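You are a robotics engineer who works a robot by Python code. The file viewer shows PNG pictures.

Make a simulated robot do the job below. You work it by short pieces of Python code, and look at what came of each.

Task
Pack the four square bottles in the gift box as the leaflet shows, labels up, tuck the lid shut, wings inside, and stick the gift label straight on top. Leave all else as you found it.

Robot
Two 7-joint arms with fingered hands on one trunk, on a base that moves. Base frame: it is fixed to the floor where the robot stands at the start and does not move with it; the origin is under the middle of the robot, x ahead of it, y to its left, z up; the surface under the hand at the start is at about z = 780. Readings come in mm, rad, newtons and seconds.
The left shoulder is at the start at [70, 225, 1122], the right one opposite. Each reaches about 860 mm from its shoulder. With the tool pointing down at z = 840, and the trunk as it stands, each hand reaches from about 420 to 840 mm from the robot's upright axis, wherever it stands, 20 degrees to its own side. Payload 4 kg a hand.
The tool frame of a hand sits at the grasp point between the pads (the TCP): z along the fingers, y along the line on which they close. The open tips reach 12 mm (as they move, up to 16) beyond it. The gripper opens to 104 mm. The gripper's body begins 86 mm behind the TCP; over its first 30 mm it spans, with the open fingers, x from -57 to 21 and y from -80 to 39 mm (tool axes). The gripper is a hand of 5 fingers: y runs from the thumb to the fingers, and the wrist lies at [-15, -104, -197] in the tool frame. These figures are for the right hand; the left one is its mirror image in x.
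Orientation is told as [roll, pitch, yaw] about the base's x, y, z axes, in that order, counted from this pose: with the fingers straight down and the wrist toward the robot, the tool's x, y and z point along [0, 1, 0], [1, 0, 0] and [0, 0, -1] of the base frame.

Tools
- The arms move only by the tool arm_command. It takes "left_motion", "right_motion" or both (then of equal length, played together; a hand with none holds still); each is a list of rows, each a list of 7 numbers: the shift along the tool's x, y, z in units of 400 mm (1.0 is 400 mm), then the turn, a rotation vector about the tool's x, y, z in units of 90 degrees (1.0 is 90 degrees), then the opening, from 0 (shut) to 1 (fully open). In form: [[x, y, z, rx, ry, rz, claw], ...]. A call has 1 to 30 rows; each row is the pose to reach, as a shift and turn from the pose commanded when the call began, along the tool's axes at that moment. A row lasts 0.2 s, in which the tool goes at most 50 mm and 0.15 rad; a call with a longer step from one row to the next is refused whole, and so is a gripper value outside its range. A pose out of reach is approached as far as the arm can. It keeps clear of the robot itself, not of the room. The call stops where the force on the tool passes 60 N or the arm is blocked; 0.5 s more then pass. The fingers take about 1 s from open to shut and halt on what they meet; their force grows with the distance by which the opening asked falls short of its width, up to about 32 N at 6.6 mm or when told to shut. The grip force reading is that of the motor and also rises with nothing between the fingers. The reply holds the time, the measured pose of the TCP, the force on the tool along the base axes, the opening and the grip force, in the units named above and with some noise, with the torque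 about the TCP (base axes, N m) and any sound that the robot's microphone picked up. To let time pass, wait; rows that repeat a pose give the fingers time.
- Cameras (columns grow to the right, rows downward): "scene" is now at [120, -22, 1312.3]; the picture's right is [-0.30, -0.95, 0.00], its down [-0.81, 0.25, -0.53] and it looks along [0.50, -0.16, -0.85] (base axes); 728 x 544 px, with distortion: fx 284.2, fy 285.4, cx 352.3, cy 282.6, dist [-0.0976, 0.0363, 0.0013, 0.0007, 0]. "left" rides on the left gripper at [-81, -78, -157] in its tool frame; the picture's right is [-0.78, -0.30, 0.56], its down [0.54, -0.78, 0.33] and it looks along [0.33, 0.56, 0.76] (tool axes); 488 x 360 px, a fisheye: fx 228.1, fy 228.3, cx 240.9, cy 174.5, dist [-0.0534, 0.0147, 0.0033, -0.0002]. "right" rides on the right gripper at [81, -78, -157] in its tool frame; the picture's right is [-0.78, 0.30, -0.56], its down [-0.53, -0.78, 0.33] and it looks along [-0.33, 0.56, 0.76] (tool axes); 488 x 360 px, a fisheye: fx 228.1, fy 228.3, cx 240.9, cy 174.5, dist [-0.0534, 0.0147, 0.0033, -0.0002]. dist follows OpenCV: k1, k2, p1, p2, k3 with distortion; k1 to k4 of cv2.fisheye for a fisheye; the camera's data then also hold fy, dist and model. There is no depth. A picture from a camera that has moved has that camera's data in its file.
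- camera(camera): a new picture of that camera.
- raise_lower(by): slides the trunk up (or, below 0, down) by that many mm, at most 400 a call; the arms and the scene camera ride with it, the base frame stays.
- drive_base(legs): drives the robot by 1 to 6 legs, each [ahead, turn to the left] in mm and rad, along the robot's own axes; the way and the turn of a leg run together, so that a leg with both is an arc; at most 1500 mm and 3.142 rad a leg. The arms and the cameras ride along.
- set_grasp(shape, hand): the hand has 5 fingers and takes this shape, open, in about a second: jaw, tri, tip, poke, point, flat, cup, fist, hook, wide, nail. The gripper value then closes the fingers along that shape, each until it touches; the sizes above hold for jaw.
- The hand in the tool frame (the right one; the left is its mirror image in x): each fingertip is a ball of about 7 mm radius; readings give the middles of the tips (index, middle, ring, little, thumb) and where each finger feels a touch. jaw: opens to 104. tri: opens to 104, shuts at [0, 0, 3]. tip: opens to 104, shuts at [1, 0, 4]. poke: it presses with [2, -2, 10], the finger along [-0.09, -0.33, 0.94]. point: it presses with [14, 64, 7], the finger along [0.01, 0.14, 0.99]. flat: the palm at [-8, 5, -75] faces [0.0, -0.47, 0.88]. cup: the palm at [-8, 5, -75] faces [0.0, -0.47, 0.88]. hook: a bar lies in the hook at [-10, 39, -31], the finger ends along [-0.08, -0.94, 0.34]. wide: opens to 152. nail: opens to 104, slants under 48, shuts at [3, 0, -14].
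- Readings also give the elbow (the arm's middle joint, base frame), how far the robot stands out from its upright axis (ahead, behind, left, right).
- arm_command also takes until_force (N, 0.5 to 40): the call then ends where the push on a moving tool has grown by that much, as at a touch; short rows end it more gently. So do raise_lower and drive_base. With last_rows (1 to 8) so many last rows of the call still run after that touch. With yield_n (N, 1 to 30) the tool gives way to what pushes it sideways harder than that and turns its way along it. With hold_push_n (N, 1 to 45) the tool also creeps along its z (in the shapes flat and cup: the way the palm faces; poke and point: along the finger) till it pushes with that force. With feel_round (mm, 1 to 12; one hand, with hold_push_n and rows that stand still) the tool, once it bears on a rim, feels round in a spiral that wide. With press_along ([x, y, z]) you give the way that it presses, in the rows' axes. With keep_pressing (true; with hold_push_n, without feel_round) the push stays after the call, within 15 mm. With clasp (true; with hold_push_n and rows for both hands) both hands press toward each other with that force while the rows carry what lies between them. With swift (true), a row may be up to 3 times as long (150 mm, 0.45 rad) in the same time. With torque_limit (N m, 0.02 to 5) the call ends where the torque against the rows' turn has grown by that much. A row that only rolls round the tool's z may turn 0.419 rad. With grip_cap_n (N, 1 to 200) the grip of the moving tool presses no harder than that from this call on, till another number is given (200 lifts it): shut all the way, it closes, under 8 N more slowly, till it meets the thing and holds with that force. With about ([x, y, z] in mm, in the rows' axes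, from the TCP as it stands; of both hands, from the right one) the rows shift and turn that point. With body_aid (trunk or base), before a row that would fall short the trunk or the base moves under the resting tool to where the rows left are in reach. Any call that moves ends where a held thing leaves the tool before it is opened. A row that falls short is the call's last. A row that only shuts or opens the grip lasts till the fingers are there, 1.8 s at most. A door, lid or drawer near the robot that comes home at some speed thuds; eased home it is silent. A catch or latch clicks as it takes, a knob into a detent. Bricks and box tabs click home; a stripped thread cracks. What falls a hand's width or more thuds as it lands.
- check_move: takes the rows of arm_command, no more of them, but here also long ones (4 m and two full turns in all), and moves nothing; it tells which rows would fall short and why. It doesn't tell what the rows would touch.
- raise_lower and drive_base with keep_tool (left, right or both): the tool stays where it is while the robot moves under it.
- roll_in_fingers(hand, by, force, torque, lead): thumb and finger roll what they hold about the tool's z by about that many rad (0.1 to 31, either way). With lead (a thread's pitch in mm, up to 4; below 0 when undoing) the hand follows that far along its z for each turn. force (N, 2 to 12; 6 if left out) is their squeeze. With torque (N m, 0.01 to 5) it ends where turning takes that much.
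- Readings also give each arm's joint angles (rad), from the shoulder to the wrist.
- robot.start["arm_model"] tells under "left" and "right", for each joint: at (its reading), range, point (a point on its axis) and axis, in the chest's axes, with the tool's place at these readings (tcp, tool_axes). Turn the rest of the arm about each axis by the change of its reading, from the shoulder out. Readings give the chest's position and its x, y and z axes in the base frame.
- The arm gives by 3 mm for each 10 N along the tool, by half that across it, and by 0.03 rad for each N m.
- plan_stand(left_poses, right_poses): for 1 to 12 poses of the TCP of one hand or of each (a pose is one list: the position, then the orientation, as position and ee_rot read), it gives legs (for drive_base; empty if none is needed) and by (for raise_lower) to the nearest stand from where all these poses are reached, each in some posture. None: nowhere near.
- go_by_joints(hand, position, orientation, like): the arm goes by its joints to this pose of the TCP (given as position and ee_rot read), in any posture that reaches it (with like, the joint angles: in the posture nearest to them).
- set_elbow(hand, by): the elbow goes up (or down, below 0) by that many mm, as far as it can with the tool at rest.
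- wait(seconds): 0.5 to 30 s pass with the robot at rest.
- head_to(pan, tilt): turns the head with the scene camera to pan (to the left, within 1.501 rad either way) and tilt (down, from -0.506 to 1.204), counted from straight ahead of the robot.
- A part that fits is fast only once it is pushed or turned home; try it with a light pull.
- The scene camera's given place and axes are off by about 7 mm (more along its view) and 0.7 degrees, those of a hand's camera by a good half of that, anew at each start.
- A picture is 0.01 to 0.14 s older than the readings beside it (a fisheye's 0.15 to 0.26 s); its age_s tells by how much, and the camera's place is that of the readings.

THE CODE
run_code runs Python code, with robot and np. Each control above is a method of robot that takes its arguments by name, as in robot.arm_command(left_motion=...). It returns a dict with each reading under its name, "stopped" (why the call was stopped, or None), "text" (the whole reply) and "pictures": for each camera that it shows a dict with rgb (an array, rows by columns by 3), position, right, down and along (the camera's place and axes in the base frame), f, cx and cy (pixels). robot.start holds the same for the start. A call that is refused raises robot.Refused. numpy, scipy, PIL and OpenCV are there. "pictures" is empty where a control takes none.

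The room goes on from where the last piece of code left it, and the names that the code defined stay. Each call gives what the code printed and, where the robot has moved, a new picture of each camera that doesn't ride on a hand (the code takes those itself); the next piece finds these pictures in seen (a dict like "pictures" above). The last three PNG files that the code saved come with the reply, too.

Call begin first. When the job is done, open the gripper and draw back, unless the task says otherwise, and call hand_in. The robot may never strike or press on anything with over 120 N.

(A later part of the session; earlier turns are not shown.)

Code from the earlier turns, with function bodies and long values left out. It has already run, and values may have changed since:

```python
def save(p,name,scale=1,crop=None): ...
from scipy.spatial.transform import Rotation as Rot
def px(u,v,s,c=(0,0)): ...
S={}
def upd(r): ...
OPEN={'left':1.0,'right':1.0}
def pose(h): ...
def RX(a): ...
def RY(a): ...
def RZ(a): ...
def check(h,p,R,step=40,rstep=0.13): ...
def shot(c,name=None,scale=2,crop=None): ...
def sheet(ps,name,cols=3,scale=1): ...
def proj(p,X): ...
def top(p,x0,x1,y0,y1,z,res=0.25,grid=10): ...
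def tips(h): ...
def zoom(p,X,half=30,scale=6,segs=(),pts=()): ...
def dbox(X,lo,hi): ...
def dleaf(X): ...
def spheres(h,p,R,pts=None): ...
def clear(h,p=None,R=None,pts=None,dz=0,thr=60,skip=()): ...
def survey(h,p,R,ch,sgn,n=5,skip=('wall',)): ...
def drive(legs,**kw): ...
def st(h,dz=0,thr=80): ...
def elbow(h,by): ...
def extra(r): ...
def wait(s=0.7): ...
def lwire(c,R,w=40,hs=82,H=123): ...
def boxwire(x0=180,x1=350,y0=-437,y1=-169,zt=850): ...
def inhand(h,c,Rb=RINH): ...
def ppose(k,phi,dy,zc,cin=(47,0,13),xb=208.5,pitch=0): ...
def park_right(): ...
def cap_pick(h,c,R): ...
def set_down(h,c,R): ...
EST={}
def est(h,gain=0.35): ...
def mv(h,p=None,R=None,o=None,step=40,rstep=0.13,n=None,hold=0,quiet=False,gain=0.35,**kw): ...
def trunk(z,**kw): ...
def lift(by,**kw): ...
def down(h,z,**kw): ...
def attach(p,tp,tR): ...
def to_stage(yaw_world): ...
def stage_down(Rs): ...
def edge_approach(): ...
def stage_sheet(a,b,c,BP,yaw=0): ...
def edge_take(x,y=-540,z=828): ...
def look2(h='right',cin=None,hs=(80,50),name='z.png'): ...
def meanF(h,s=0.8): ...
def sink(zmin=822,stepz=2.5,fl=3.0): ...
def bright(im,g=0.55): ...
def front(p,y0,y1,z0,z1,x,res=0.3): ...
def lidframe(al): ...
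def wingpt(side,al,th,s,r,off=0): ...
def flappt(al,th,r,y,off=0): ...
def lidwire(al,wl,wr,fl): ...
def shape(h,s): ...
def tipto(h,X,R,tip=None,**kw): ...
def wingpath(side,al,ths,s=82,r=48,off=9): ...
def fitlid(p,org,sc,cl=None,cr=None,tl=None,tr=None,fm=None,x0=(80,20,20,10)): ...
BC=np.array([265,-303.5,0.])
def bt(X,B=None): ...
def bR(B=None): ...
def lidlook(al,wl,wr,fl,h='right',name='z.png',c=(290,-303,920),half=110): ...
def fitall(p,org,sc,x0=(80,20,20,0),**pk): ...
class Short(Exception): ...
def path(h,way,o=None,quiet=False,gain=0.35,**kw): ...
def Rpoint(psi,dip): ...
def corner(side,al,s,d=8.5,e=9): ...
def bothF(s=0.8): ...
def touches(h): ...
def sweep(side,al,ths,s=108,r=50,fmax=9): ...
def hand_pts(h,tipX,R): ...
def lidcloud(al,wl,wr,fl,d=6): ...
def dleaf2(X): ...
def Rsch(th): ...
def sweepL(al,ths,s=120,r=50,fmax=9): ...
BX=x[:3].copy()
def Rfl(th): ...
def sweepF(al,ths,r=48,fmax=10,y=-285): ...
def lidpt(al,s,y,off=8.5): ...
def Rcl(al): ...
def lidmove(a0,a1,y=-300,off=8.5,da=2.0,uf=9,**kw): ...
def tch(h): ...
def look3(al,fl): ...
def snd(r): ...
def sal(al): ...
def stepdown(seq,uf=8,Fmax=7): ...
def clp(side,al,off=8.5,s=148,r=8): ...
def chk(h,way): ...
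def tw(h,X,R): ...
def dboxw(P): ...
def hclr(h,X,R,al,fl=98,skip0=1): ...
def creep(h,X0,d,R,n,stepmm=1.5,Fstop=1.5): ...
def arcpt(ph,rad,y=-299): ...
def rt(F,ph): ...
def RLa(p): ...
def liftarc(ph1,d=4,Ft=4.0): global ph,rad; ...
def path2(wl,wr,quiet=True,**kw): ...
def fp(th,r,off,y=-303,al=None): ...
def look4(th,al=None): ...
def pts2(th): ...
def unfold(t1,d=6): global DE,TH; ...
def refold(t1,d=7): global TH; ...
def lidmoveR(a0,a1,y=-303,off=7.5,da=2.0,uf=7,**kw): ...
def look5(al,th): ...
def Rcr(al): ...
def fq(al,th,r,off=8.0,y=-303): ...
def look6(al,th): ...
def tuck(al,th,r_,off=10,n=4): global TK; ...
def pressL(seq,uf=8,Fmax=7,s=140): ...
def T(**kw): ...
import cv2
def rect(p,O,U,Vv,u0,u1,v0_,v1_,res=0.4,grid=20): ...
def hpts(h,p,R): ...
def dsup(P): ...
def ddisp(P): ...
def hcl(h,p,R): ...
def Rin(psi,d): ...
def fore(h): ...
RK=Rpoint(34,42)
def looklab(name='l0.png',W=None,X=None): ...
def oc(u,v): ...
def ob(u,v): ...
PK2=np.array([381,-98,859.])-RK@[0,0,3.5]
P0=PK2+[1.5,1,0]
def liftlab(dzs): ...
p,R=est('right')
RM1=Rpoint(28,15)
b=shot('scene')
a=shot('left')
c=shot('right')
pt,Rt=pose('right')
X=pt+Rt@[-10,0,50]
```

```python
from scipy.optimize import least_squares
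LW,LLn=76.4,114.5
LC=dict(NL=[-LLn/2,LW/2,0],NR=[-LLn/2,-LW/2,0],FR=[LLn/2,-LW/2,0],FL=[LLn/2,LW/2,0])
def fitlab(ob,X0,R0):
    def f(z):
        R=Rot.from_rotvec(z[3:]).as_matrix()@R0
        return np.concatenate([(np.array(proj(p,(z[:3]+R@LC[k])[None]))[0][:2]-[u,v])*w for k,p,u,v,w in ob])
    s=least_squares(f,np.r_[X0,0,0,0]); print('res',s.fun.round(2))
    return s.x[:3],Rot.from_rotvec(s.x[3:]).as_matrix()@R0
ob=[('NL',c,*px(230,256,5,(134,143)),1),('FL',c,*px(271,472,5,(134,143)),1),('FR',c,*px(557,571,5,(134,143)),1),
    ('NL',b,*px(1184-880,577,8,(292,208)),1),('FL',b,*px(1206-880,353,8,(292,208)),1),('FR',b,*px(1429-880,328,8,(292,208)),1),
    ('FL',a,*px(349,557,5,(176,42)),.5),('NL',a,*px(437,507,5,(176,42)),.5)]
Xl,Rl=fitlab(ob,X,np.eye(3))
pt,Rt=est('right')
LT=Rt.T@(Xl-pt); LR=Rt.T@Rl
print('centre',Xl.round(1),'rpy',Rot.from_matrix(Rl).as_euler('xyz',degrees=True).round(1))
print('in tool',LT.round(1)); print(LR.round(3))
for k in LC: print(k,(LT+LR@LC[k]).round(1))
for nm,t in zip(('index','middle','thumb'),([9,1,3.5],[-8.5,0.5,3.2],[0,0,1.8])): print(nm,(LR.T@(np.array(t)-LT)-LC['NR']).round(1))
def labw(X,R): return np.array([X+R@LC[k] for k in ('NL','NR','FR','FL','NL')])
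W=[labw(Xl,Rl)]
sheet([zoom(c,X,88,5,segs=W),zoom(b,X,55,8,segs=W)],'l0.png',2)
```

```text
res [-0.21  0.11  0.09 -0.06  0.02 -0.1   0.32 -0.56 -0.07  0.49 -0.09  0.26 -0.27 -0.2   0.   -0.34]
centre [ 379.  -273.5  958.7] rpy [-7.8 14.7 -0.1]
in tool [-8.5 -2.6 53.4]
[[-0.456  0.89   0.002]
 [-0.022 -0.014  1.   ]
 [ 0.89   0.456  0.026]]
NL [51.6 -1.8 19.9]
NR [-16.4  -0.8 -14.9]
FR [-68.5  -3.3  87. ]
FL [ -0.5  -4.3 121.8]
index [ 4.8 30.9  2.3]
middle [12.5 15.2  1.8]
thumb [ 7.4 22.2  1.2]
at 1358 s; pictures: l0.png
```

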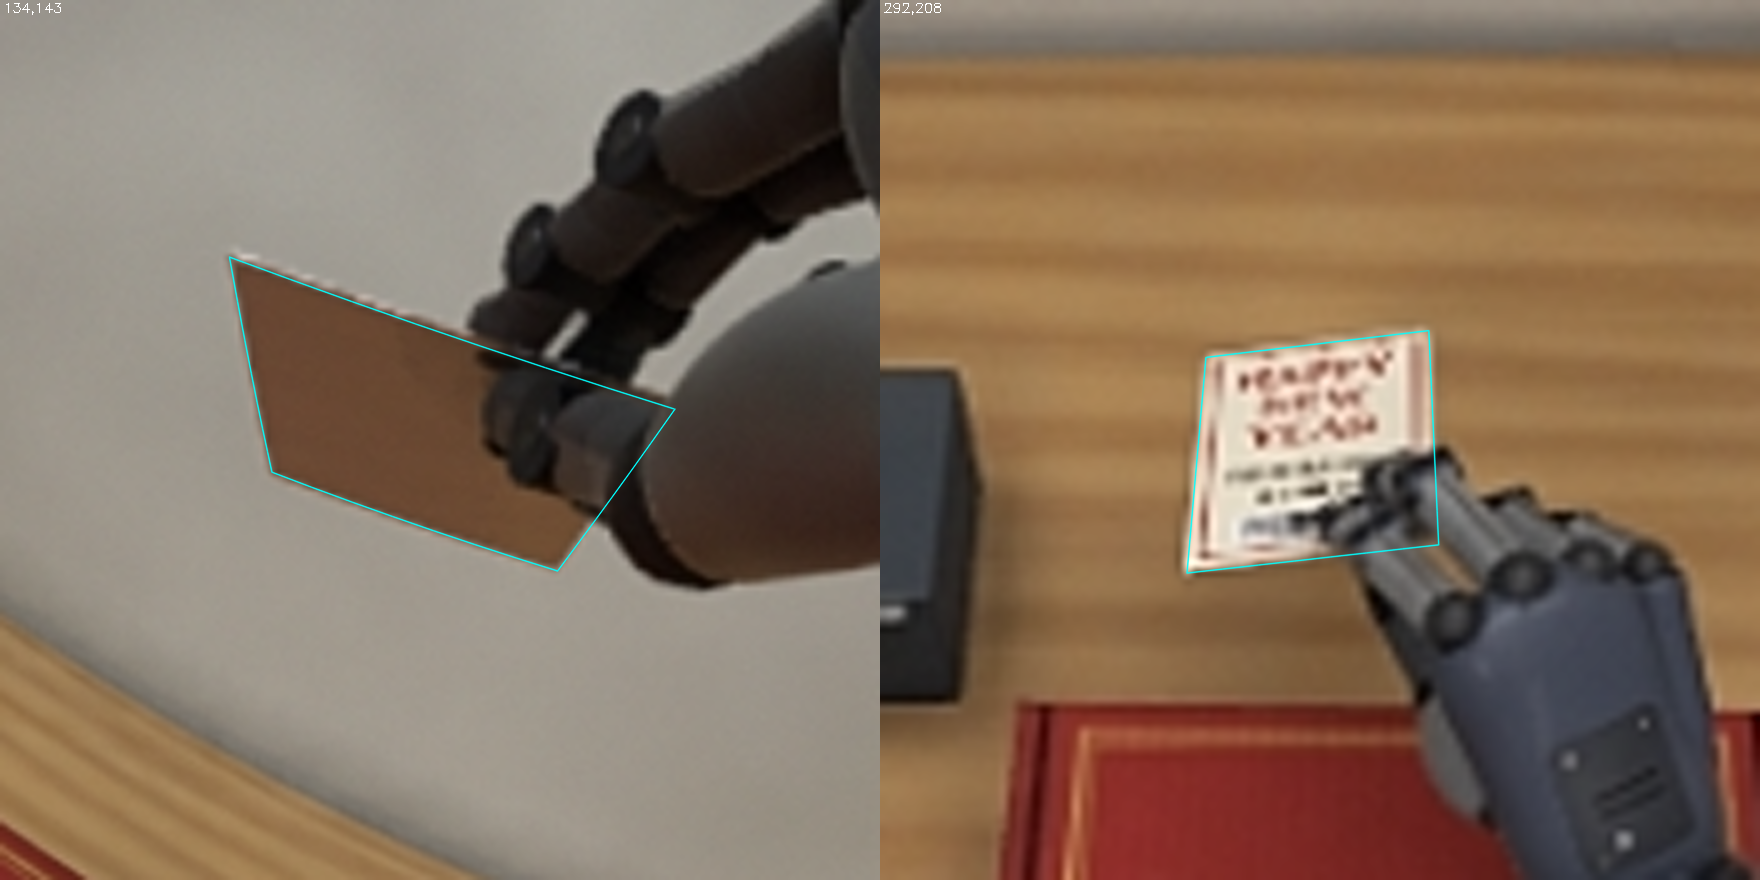

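```python
mv('right',[330,-470,975],RM1,quiet=True,step=20); print(tch('right'),fore('right'))
RP2=Rpoint(-45,88)
print(chk('left',[tw('left',[220,-250,960],Rpoint(-40,75)),tw('left',[212,-300,875],RP2),tw('left',[316,-300,875],RP2),tw('left',[316,-300,855],RP2)]))
P,rr=hand_pts('left',np.array([316,-300,857.]),RP2); print((dleaf2(P)-rr).min())
mv('left',*tw('left',[220,-250,960],Rpoint(-40,75)),quiet=True); print(fore('left'))
mv('left',*tw('left',[212,-300,870],RP2),quiet=True); print(fore('left'))
def probe(x,y,z0,Fmax,R=RP2,dz=1.2,n=22,verbose=True):
    log=[]
    for i in range(n):
        z=z0-dz*i
        r=mv('left',*tw('left',[x,y,z],R),quiet=True,until_force=8)
        F=bothF(0.5)[0]; t=tch('left')[0]
        log.append((round(z,1),round(tips('left')[0][2],1),round(F[2],1),t is not None))
        if snd(r): print(snd(r))
        if F[2]>Fmax or r['stopped']: break
    if verbose: print(log[-8:])
    return z
z1=probe(212,-300,860,4.5)
mv('left',*tw('left',[212,-300,875],RP2),quiet=True)
mv('left',*tw('left',[316,-300,875],RP2),quiet=True); print(fore('left'))
z2=probe(316,-300,863,2.5)
mv('left',*tw('left',[316,-300,880],RP2),quiet=True)
mv('left',*tw('left',[300,-240,960],RP2),quiet=True); print(fore('left'))
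bothF(1)
b=shot('scene'); a=shot('left')
save(top(b,160,370,-460,-140,848,0.3),'l0.png',1); save(top(a,160,370,-460,-140,848,0.3),'l1.png',1)
```

```text
[[8.6, 0.0, 2.8], [-9.4, -0.2, 2.6], None, None, [-0.7, 0.2, 2.3]] {'box': 169, 'leaf': 493, 'table': 137, 'elbow': array([  61., -745., 1175.])}
every row is in reach
52.73965352597362
{'box': 275, 'leaf': 192, 'table': 301, 'elbow': array([ -17.,  186., 1219.])}
{'box': 209, 'leaf': 143, 'table': 260, 'elbow': array([  48.,  112., 1210.])}
[(860.0, np.float64(858.6), np.float64(-0.0), False), (858.8, np.float64(857.0), np.float64(0.1), False), (857.6, np.float64(855.9), np.float64(0.0), False), (856.4, np.float64(854.4), np.float64(0.2), False), (855.2, np.float64(853.2), np.float64(0.7), True), (854.0, np.float64(853.0), np.float64(1.1), True), (852.8, np.float64(852.9), np.float64(2.9), True), (851.6, np.float64(851.5), np.float64(5.7), True)]
{'box': 199, 'leaf': 72, 'table': 266, 'elbow': array([  88.,   62., 1248.])}
[(863.0, np.float64(862.1), np.float64(0.0), False), (861.8, np.float64(861.4), np.float64(0.0), False), (860.6, np.float64(859.7), np.float64(-0.2), False), (859.4, np.float64(857.5), np.float64(-0.2), False), (858.2, np.float64(858.6), np.float64(0.2), False), (857.0, np.float64(856.4), np.float64(1.2), True), (855.8, np.float64(854.6), np.float64(2.6), True)]
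{'box': 296, 'leaf': 134, 'table': 350, 'elbow': array([  67.,  131., 1323.])}
Traceback (most recent call last):
  File "code170", line 26, in <module>
    save(top(b,160,370,-460,-140,848,0.3),'l0.png',1); save(top(a,160,370,-460,-140,848,0.3),'l1.png',1)
         ~~~^^^^^^^^^^^^^^^^^^^^^^^^^^^^^
  File "code15", line 8, in top
    im=rect(cor(p),[x1,y1,z],[0,-1,0],[-1,0,0],y1-y0,x1-x0,res).copy()
       ~~~~^^^^^^^^^^^^^^^^^^^^^^^^^^^^^^^^^^^^^^^^^^^^^^^^^^^^
TypeError: rect() missing 1 required positional argument: 'v1_'
at 1385 s; pictures: scene
```

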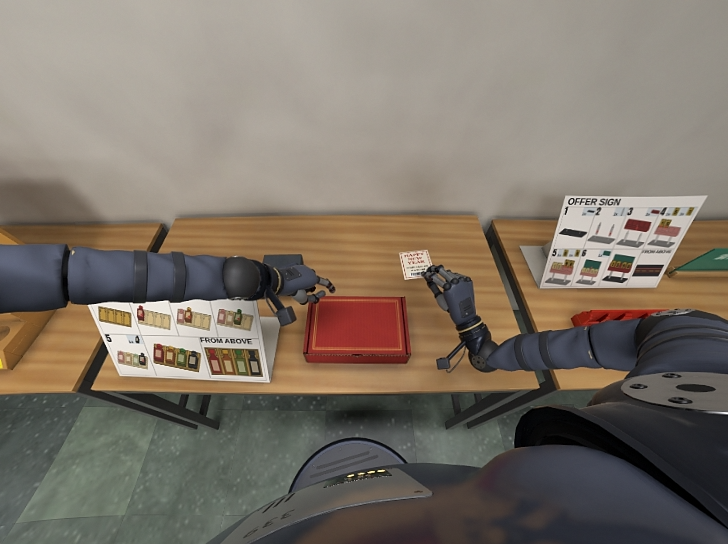

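```python
def lidz(x): return 850.0-(316-x)*0.038
def lidimg(p,x0=160,x1=370,y0=-460,y1=-140,res=0.3,dz=0):
    xs=np.arange(x1,x0,-res); ys=np.arange(y1,y0,-res)
    G=np.zeros((len(xs),len(ys),3)); G[...,0]=xs[:,None]; G[...,1]=ys[None,:]; G[...,2]=lidz(G[...,0])+dz
    uv=np.array(proj(p,G.reshape(-1,3))).reshape(len(xs),len(ys),-1).astype(np.float32)
    return cv2.remap(np.ascontiguousarray(p['rgb']),uv[...,0],uv[...,1],cv2.INTER_CUBIC),xs,ys
def ridge(p,axis,c0,rng,half=6,ch=1,edge=0,dz=0):
    """line roughly at x=c0 (axis 0) or y=c0 (axis 1); returns offset at the middle, slope in deg, rms"""
    ts=np.linspace(*rng,40); ds=np.arange(-half,half+.01,0.1); out=[]
    for t in ts:
        G=np.zeros((len(ds),3)); G[:,axis]=c0+ds; G[:,1-axis]=t; G[:,2]=lidz(G[:,0])+dz
        uv=np.array(proj(p,G)).astype(np.float32)
        v=cv2.remap(p['rgb'][...,ch].astype(np.float32),uv[None,:,0],uv[None,:,1],cv2.INTER_CUBIC)[0]
        if edge: v=np.gradient(v)*edge
        w=np.clip(v-(v.min()+0.45*(v.max()-v.min())),0,None); out.append(c0+(w@ds)/w.sum())
    out=np.array(out); k=np.polyfit(ts,out,1); e=out-np.polyval(k,ts); g=np.abs(e)<2.5*e.std()+1e-6; k=np.polyfit(ts[g],out[g],1)
    ang=np.degrees(np.arctan(k[0]))*(-1 if axis==0 else 1)
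    return k,round(ang,2),round(float((out-np.polyval(k,ts))[g].std()),2)
mv('left',*tw('left',[280,-170,1000],RP2),quiet=True); bothF(1)
b=shot('scene'); a=shot('left')
save(np.hstack([lidimg(b,res=0.36)[0],lidimg(a,res=0.36)[0]]),'l0.png',1)
for nm,p in (('scene',b),('left',a)):
    for lab_,ax,c0,rng in (('front',0,195,(-395,-205)),('back',0,335,(-395,-260)),('left',1,-190,(205,300)),('right',1,-411,(205,325))):
        k,ang,e=ridge(p,ax,c0,rng,7); print(nm,lab_,np.polyval(k,-300.6 if ax==0 else 265).round(1),ang,e)
```

```text
scene front 195.2 -0.79 0.13
scene back 336.2 -1.59 0.37
scene left -189.8 -0.65 0.29
scene right -412.2 -1.0 0.1
left front 191.9 -0.85 0.11
left back 333.4 -1.11 0.11
left left -191.1 -1.15 0.15
left right -413.2 -0.53 0.2
at 1387 s; pictures: scene, l0.png
```

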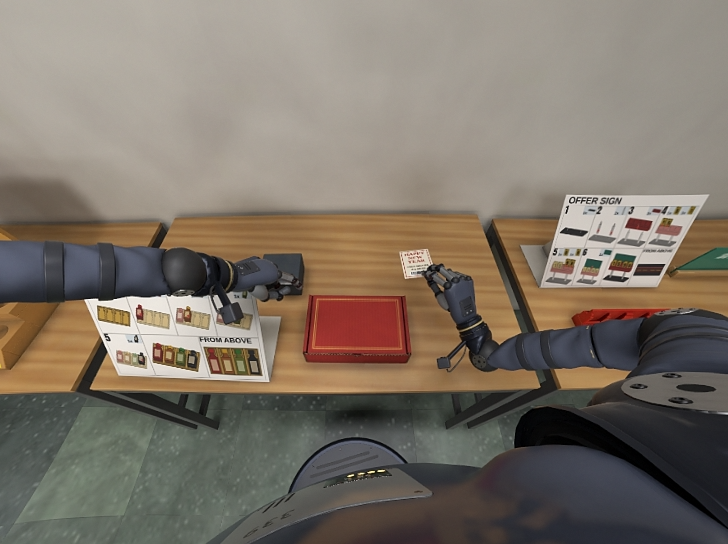

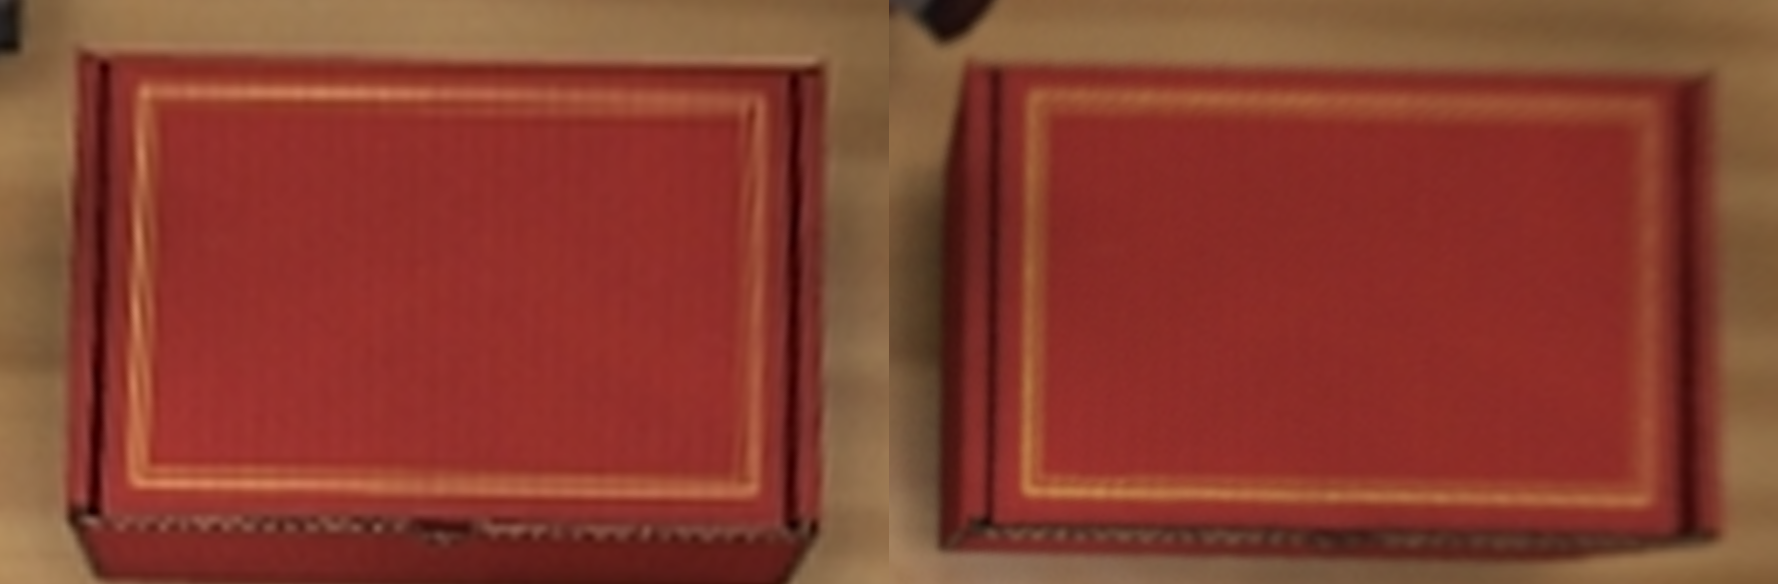

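```python
YAW=-0.9; CEN=np.array([264.5,-301.5,0])
FM=CEN+RZ(YAW)@[LLn/2,0,0]; FM[2]=lidz(FM[0])
def labpose(tilt,h=0,d=(0,0),dyaw=0,droll=0):
    R=RZ(YAW+dyaw)@RY(tilt)@RX(droll); return FM+[d[0],d[1],h]-R@[LLn/2,0,0],R
def toolfor(X,R):
    Rt=R@LR.T; return X-Rt@LT,Rt
THC=[((0,-8.5,3),7.5),((0,-17,-11),8.5),((2,-24,-28),9),((3,-30,-44),11),((3,-25,-68),17)]
def thclr(p,R,dy=0):
    P=np.array([p+R@(np.array(c)+[0,dy*w,0]) for (c,r),w in zip(THC,(1,.85,.65,.45,.2))]); rr=np.array([r for c,r in THC])
    Q=(P-BC-[BX[0],BX[1],0])@RZ(BX[2])+BC
    return np.round(np.minimum(dbox(Q,[181,-437.5,780],[184.5,-169.5,850.5]),np.where(Q[:,0]>181,P[:,2]-lidz(P[:,0]),99))-rr,1),P.round(0)
for tilt in (12,15,18):
    p,R=toolfor(*labpose(tilt)); print(tilt,p.round(1),thclr(p,R)[0],hcl('right',p,R))
p,R=toolfor(*labpose(15,12))
print(chk('right',[(p+[20,-60,70],R),(p+[0,0,30],R),(p,R),(p+[0,0,-12],R),(p+[-30,0,-14],R)]))
mv('right',p+[20,-60,70],R,quiet=True,step=15,rstep=0.06)
mv('right',p+[0,0,30],R,quiet=True,step=12); print(fore('right'),S['right_joint angles'])
mv('right',p,R,quiet=True,step=6,until_force=3); print(fore('right'),tch('right'))
mv('left',*tw('left',[320,-240,930],RP2),quiet=True); print(fore('left'))
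def lookplace(Xl,Rl,name='l0.png'):
    bothF(1)
    b=shot('scene'); a=shot('left'); c=shot('right'); W=[labw(Xl,Rl)]
    sheet([zoom(a,Xl,73,6,segs=W),zoom(b,Xl,44,10,segs=W)[:876,:876]],name,2)
    sheet([zoom(c,Xl,73,6,segs=W)],'l1.png',1)
    return a,b,c
a,b,c=lookplace(*labpose(15,12))
```

```text
12 [ 215.4 -317.6  874. ] [11.4  4.9 -3.6 -1.7 14. ] {'box': (-9, 2), 'leaf': (224, 16), 'sup': (291, 16), 'disp': (248, 16), 'table': -17}
15 [ 216.8 -317.6  879.5] [16.9 11.   3.2  1.9 17.3] {'box': (-3, 2), 'leaf': (224, 16), 'sup': (291, 16), 'disp': (247, 16), 'table': -2}
18 [ 218.5 -317.6  885. ] [22.3 17.2 10.2  8.  22.1] {'box': (5, 2), 'leaf': (224, 16), 'sup': (291, 16), 'disp': (246, 16), 'table': 14}
every row is in reach
{'box': 110, 'leaf': 353, 'table': 87, 'elbow': array([  37., -643., 1069.])} [0.293, 0.614, -1.62, 1.475, -1.752, -1.625, 2.449]
{'box': 106, 'leaf': 346, 'table': 67, 'elbow': array([  31., -627., 1058.])} [[7.1, 0.0, 3.6], [-8.7, 0.5, 3.2], None, None, [-1.2, -0.1, 1.6]]
{'box': 265, 'leaf': 96, 'table': 319, 'elbow': array([  76.,  114., 1297.])}
at 1394 s; pictures: scene, l0.png, l1.png
```

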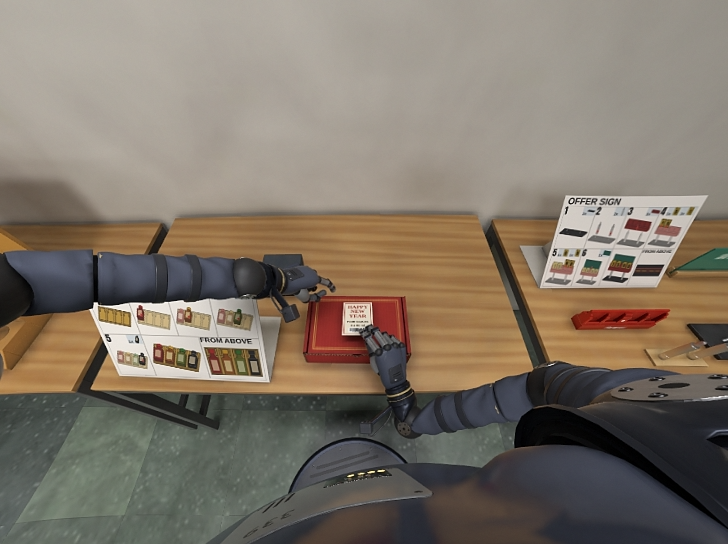

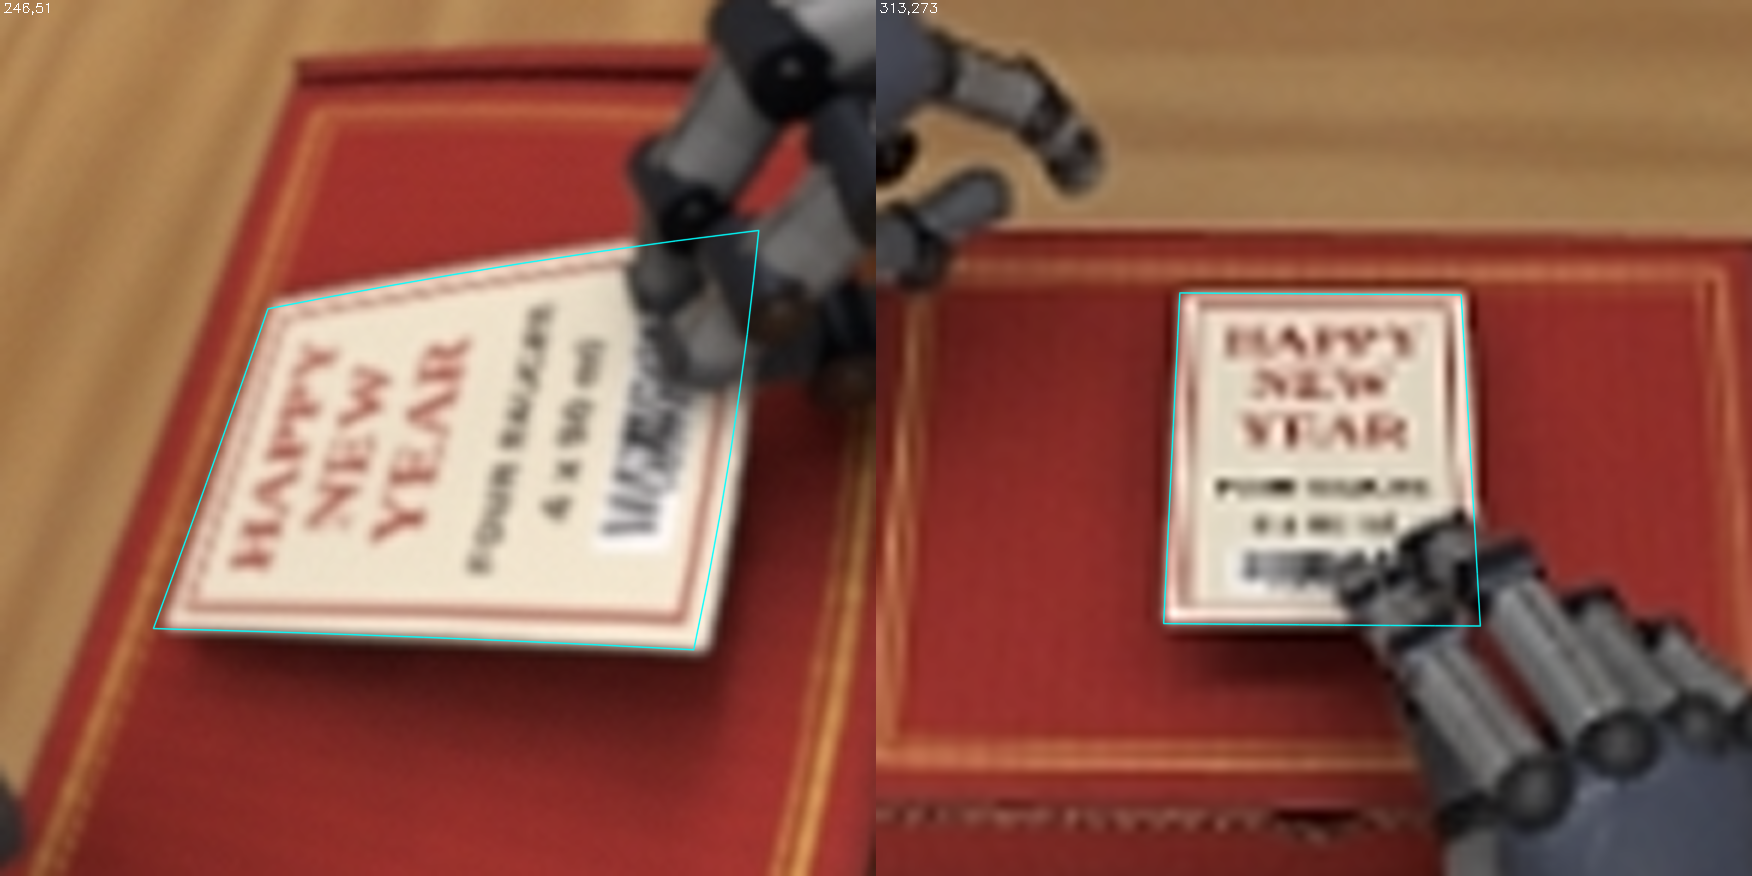

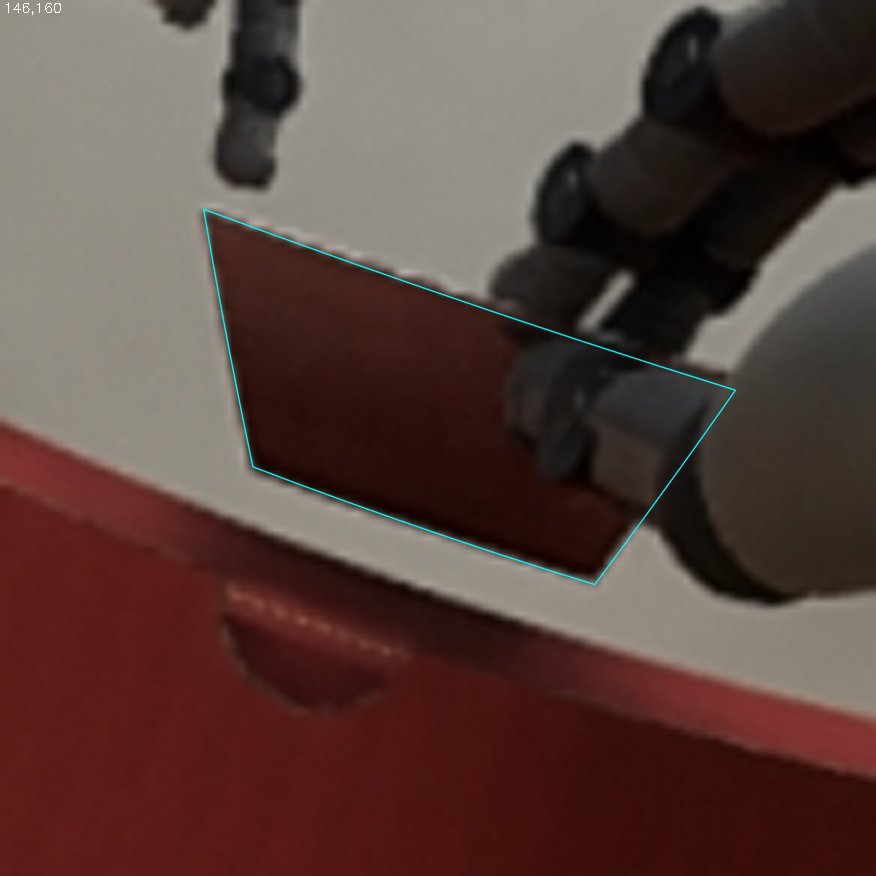

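```python
for h_ in (6,3,1,-0.5):
    p,R=toolfor(*labpose(17,h_)); r=mv('right',p,R,quiet=True,step=3,rstep=0.02,until_force=3)
    print(h_,r['stopped'],bothF(0.6)[1],tch('right'),snd(r))
a,b,c=lookplace(*labpose(17,0))
def align(p,nm):
    k1,a1,e1=ridge(p,0,334,(-350,-255),6)
    k2,a2,e2=ridge(p,0,321.7,(-332,-272),5,ch=2,edge=-1)
    print(nm,'frame back',np.polyval(k1,-302).round(1),a1,e1,'| label far edge',np.polyval(k2,-302).round(1),a2,e2)
align(a,'left'); align(b,'scene')
save(np.hstack([lidimg(b,res=0.36)[0],lidimg(a,res=0.36)[0]]),'l2.png',1)
```

```text
6 None [ 0.15 -0.21 -0.05] [[8.6, 0.5, 3.1], [-9.4, 0.4, 2.5], None, None, [-1.2, 0.2, 2.1]] []
3 None [ 0.1  -0.36  0.36] [[9.0, 0.2, 3.8], [-8.8, 0.0, 3.0], None, None, [-1.4, 0.4, 2.2]] []
1 None [-0.31  0.03  0.1 ] [[8.2, 0.6, 2.2], [-9.4, -0.1, 3.0], None, None, [-1.3, -0.6, 1.3]] []
-0.5 None [ 0.2  -0.09  0.45] [[8.2, 0.6, 2.9], [-9.4, -0.4, 3.1], None, None, [-0.5, -0.1, 2.5]] []
left frame back 334.5 -1.29 0.16 | label far edge 321.0 -0.25 0.06
scene frame back 335.6 -0.85 0.11 | label far edge 322.4 -0.63 0.26
at 1400 s; pictures: scene, l0.png, l1.png, l2.png
```

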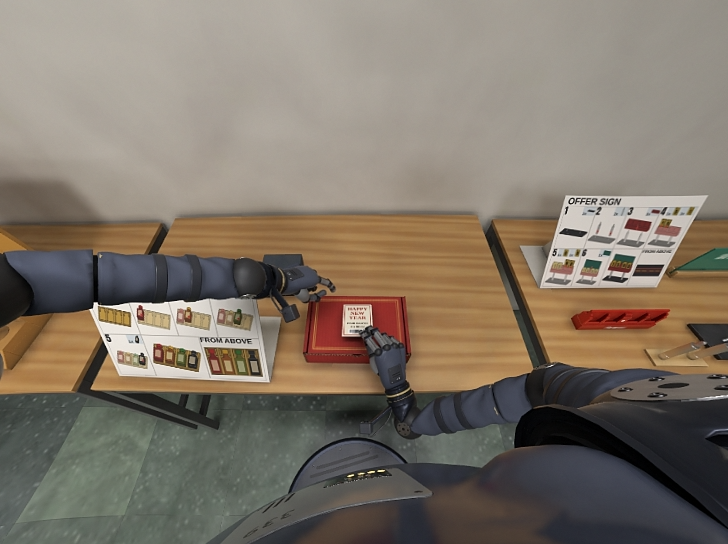

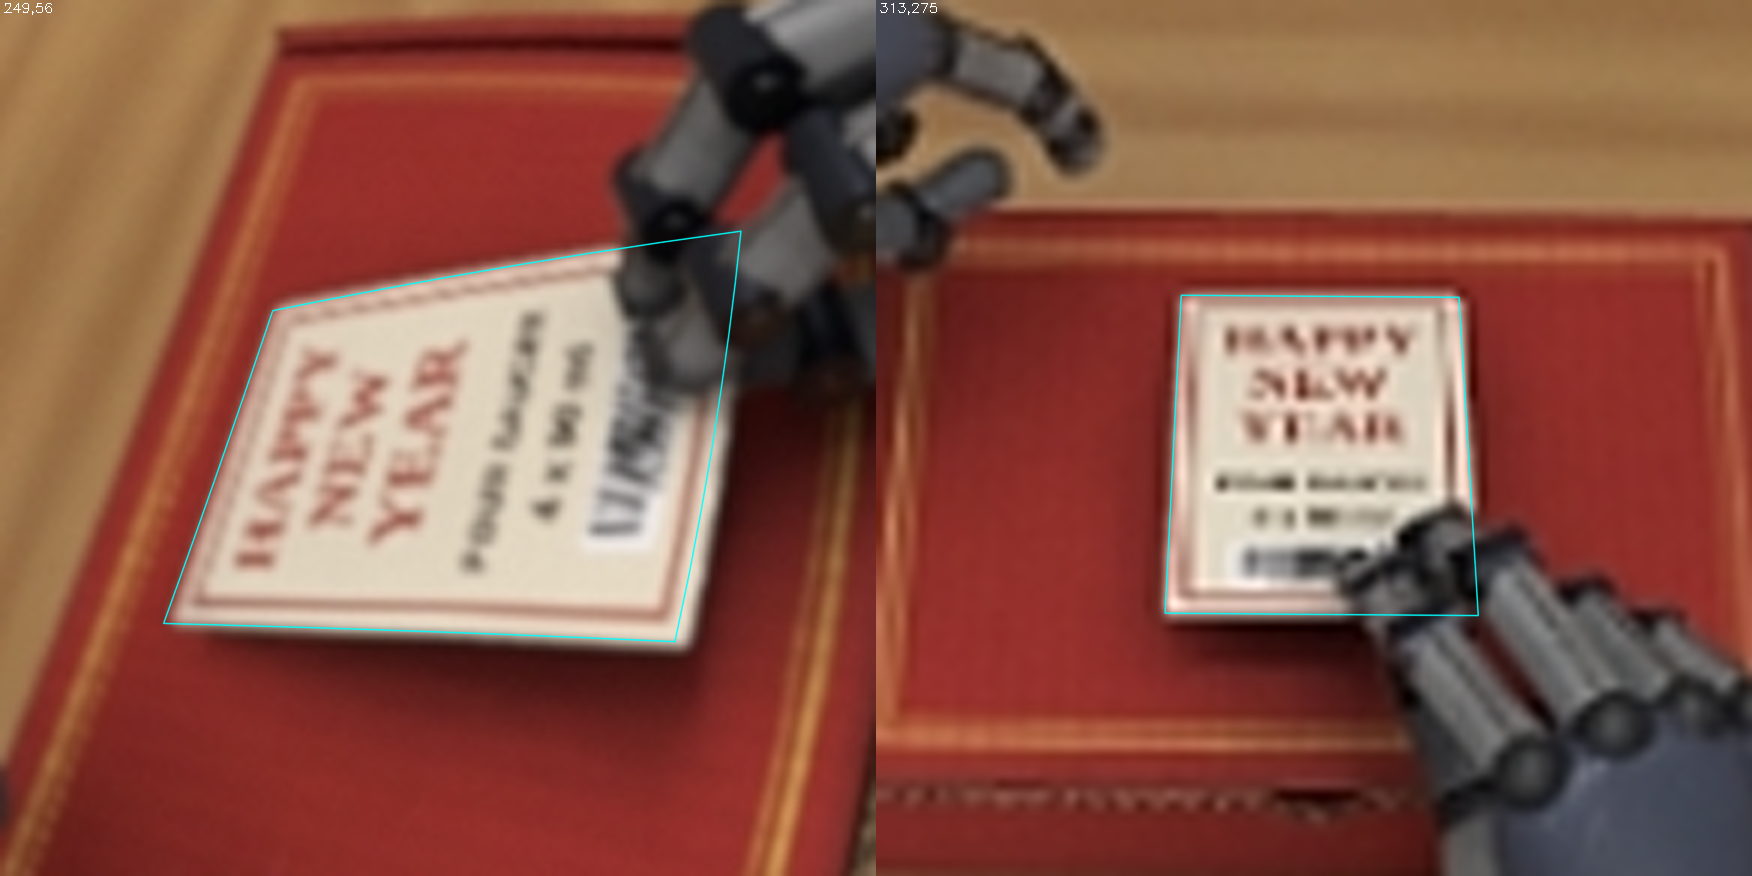

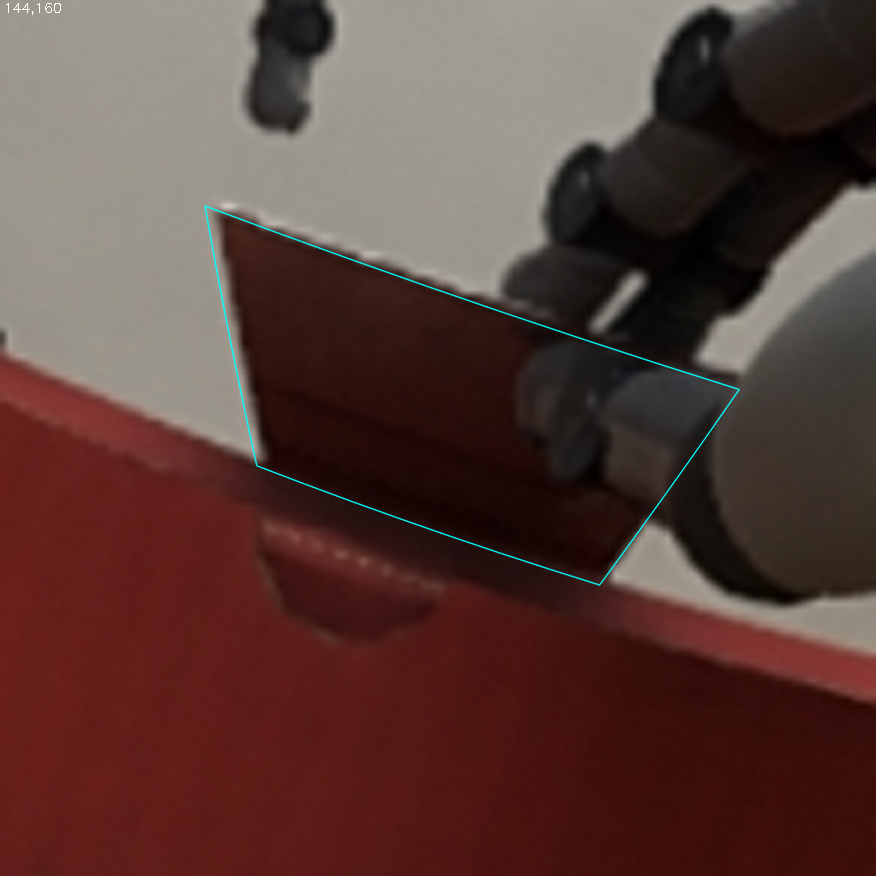

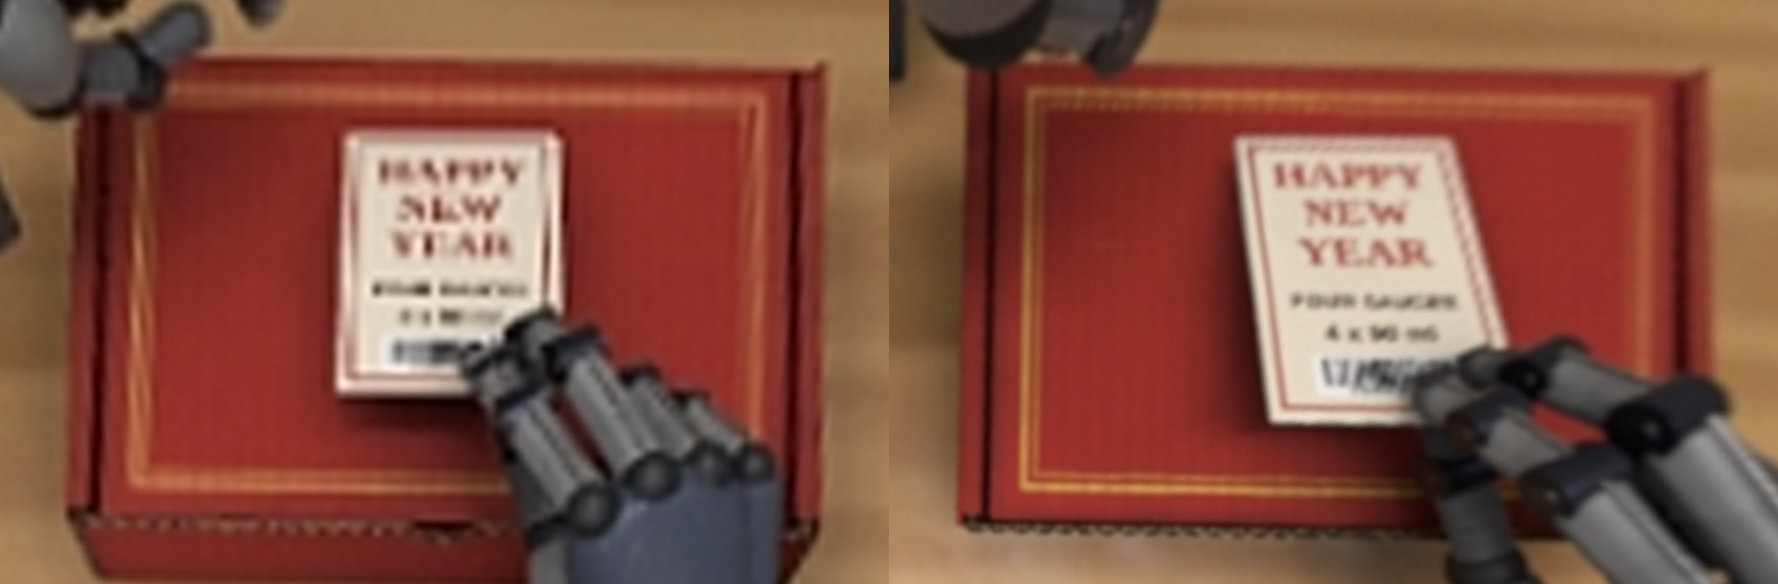

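```python
DY=-0.6
for h_,dy_ in ((2.5,0),(2.5,DY),(1,DY),(-0.7,DY)):
    p,R=toolfor(*labpose(17,h_,dyaw=dy_)); r=mv('right',p,R,quiet=True,step=3,rstep=0.02,until_force=3)
bothF(0.8); a=shot('left'); b=shot('scene'); align(a,'left'); align(b,'scene')
mv('left',*tw('left',[316,-302.3,900],RP2),quiet=True,step=20)
mv('left',*tw('left',[316,-302.3,867],RP2),quiet=True,step=8,until_force=3); print(fore('left'),tch('left'))
a,b,c=lookplace(*labpose(17,0,dyaw=DY))
print(tips('left')[0])
sheet([zoom(a,FM,55,8,segs=[labw(*labpose(17,0,dyaw=DY))],pts=[tips('left')[0],[316,-302.3,853]])],'l2.png',1)
```

```text
left frame back 334.5 -1.29 0.14 | label far edge 320.4 -1.06 0.06
scene frame back 335.6 -0.84 0.13 | label far edge 321.0 -1.6 0.17
{'box': 190, 'leaf': 69, 'table': 257, 'elbow': array([  83.,   67., 1230.])} [None, None, None, None, None]
[ 313.172 -300.651  865.394]
at 1407 s; pictures: scene, l0.png, l1.png, l2.png
```

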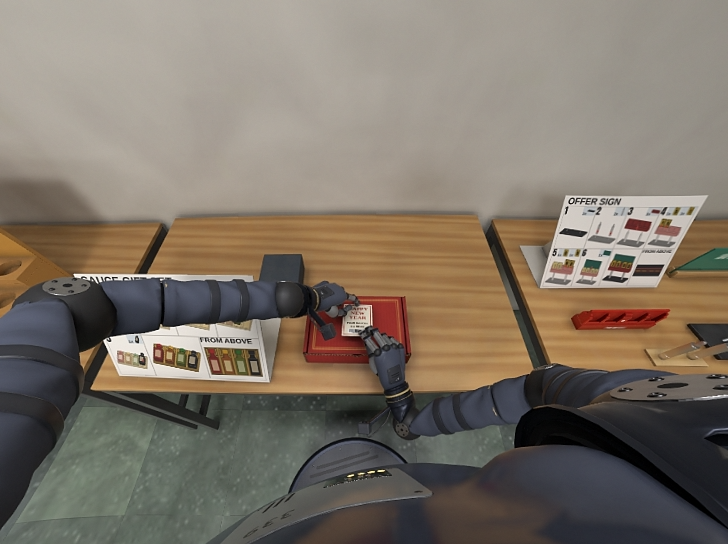

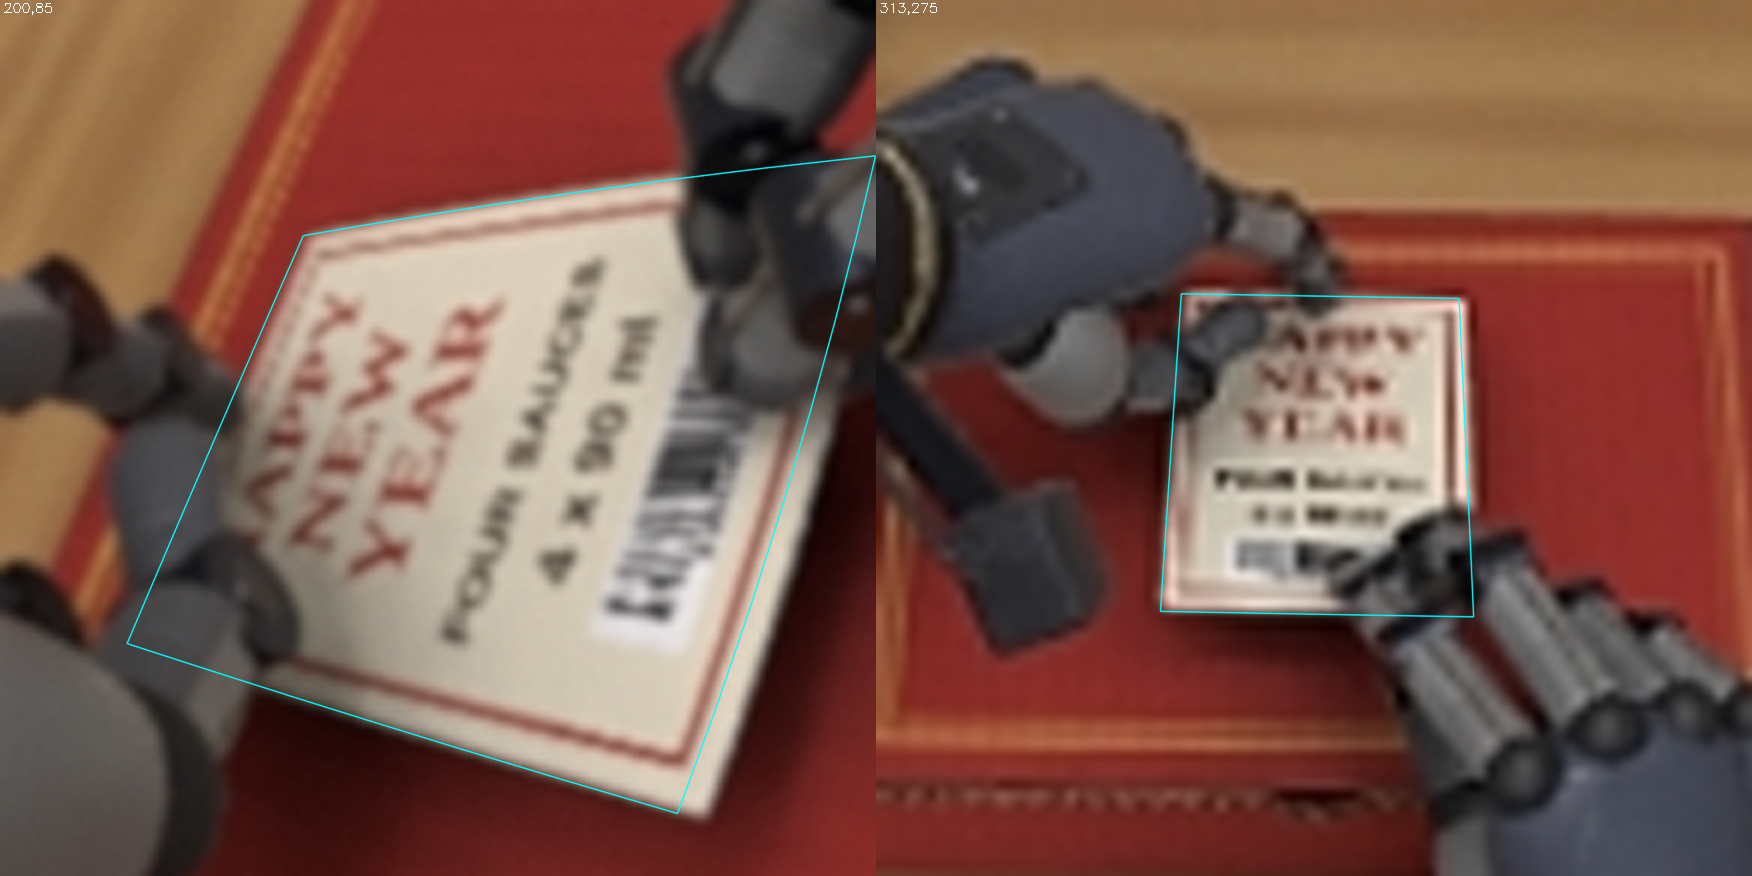

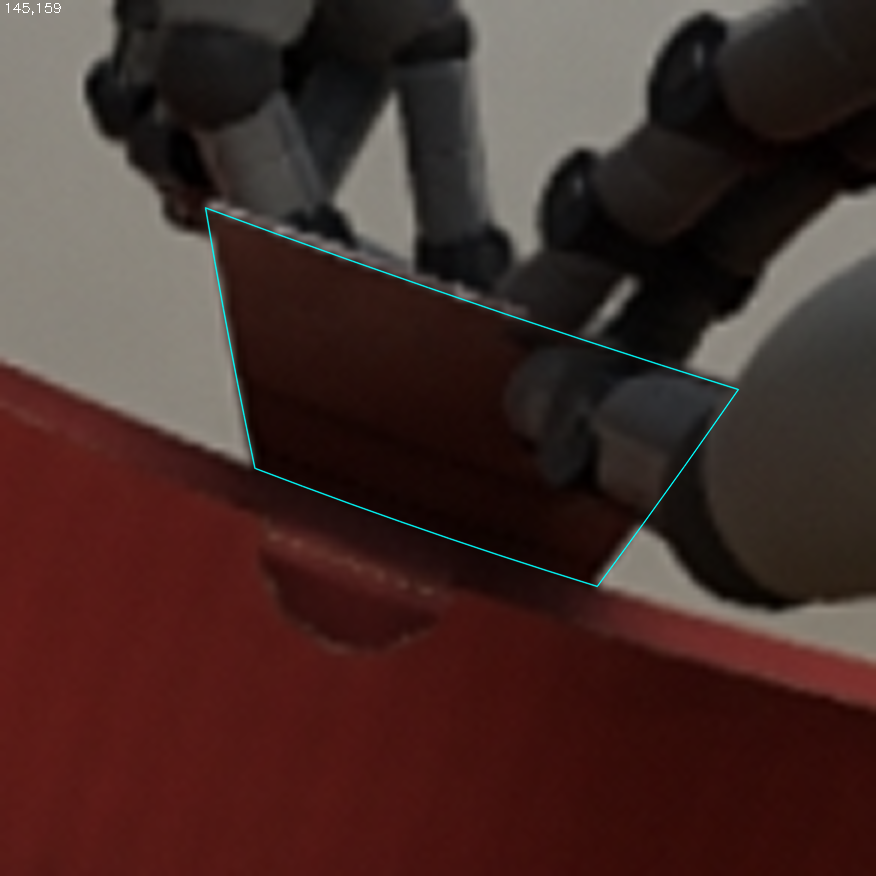

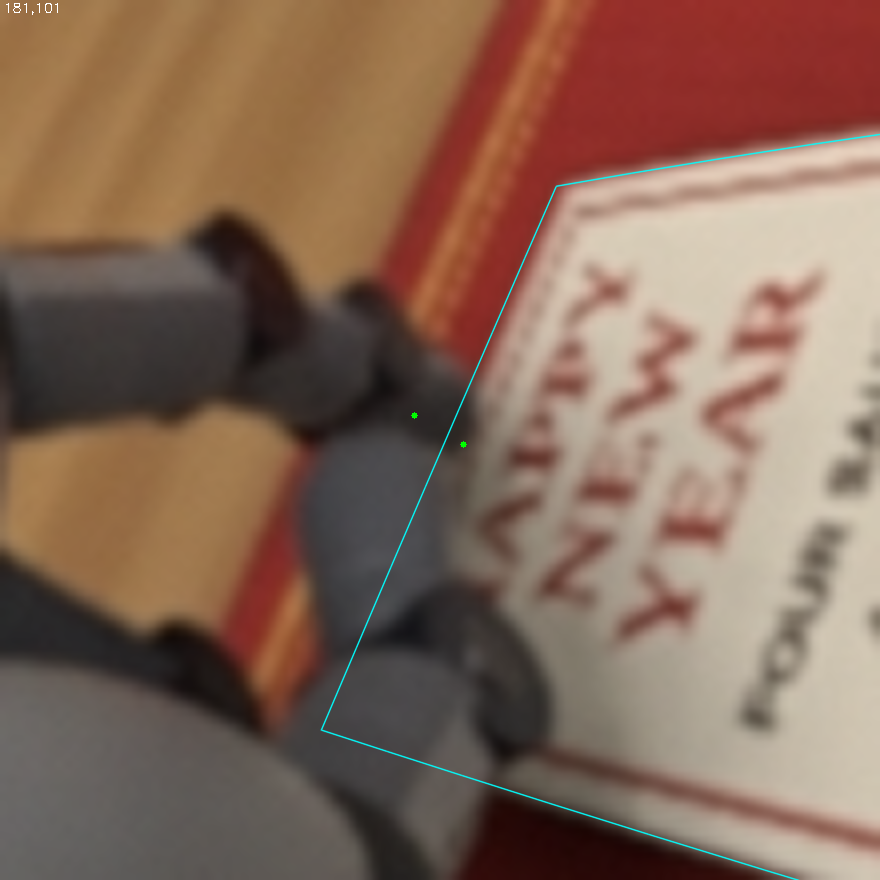

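```python
mv('left',*tw('left',[313.5,-302.3,864],RP2),quiet=True,step=2,until_force=2)
pl,Rl_=est('left')
r=upd(robot.arm_command(left_motion=[[0,0,0,0,0,0,OPEN['left']]]*14,hold_push_n=3,keep_pressing=True,press_along=[float(x) for x in Rl_.T@[0,0,-1]]))
EST.pop('left',None); extra(r)
print(bothF(1),tips('left')[0],tch('left'),tch('right'))
a,b,c=lookplace(*labpose(17,0,dyaw=DY))
```

```text
>> left_touch: [[-15.2, 62.2, 4.2], -, -, -, -]
  >> right_touch: [[8.0, 0.0, 3.3], [-8.9, 0.6, 3.4], -, -, [-1.0, 0.1, 3.1]]
(array([ 0.75, -0.11,  3.02]), array([-0.15,  0.05, -0.05])) [ 314.133 -301.671  858.816] [[-15.0, 61.0, 3.6], None, None, None, None] [[8.5, 0.3, 3.2], [-8.2, -0.6, 4.1], None, None, [-0.9, -0.4, 3.4]]
at 1413 s; pictures: scene, l0.png, l1.png
```

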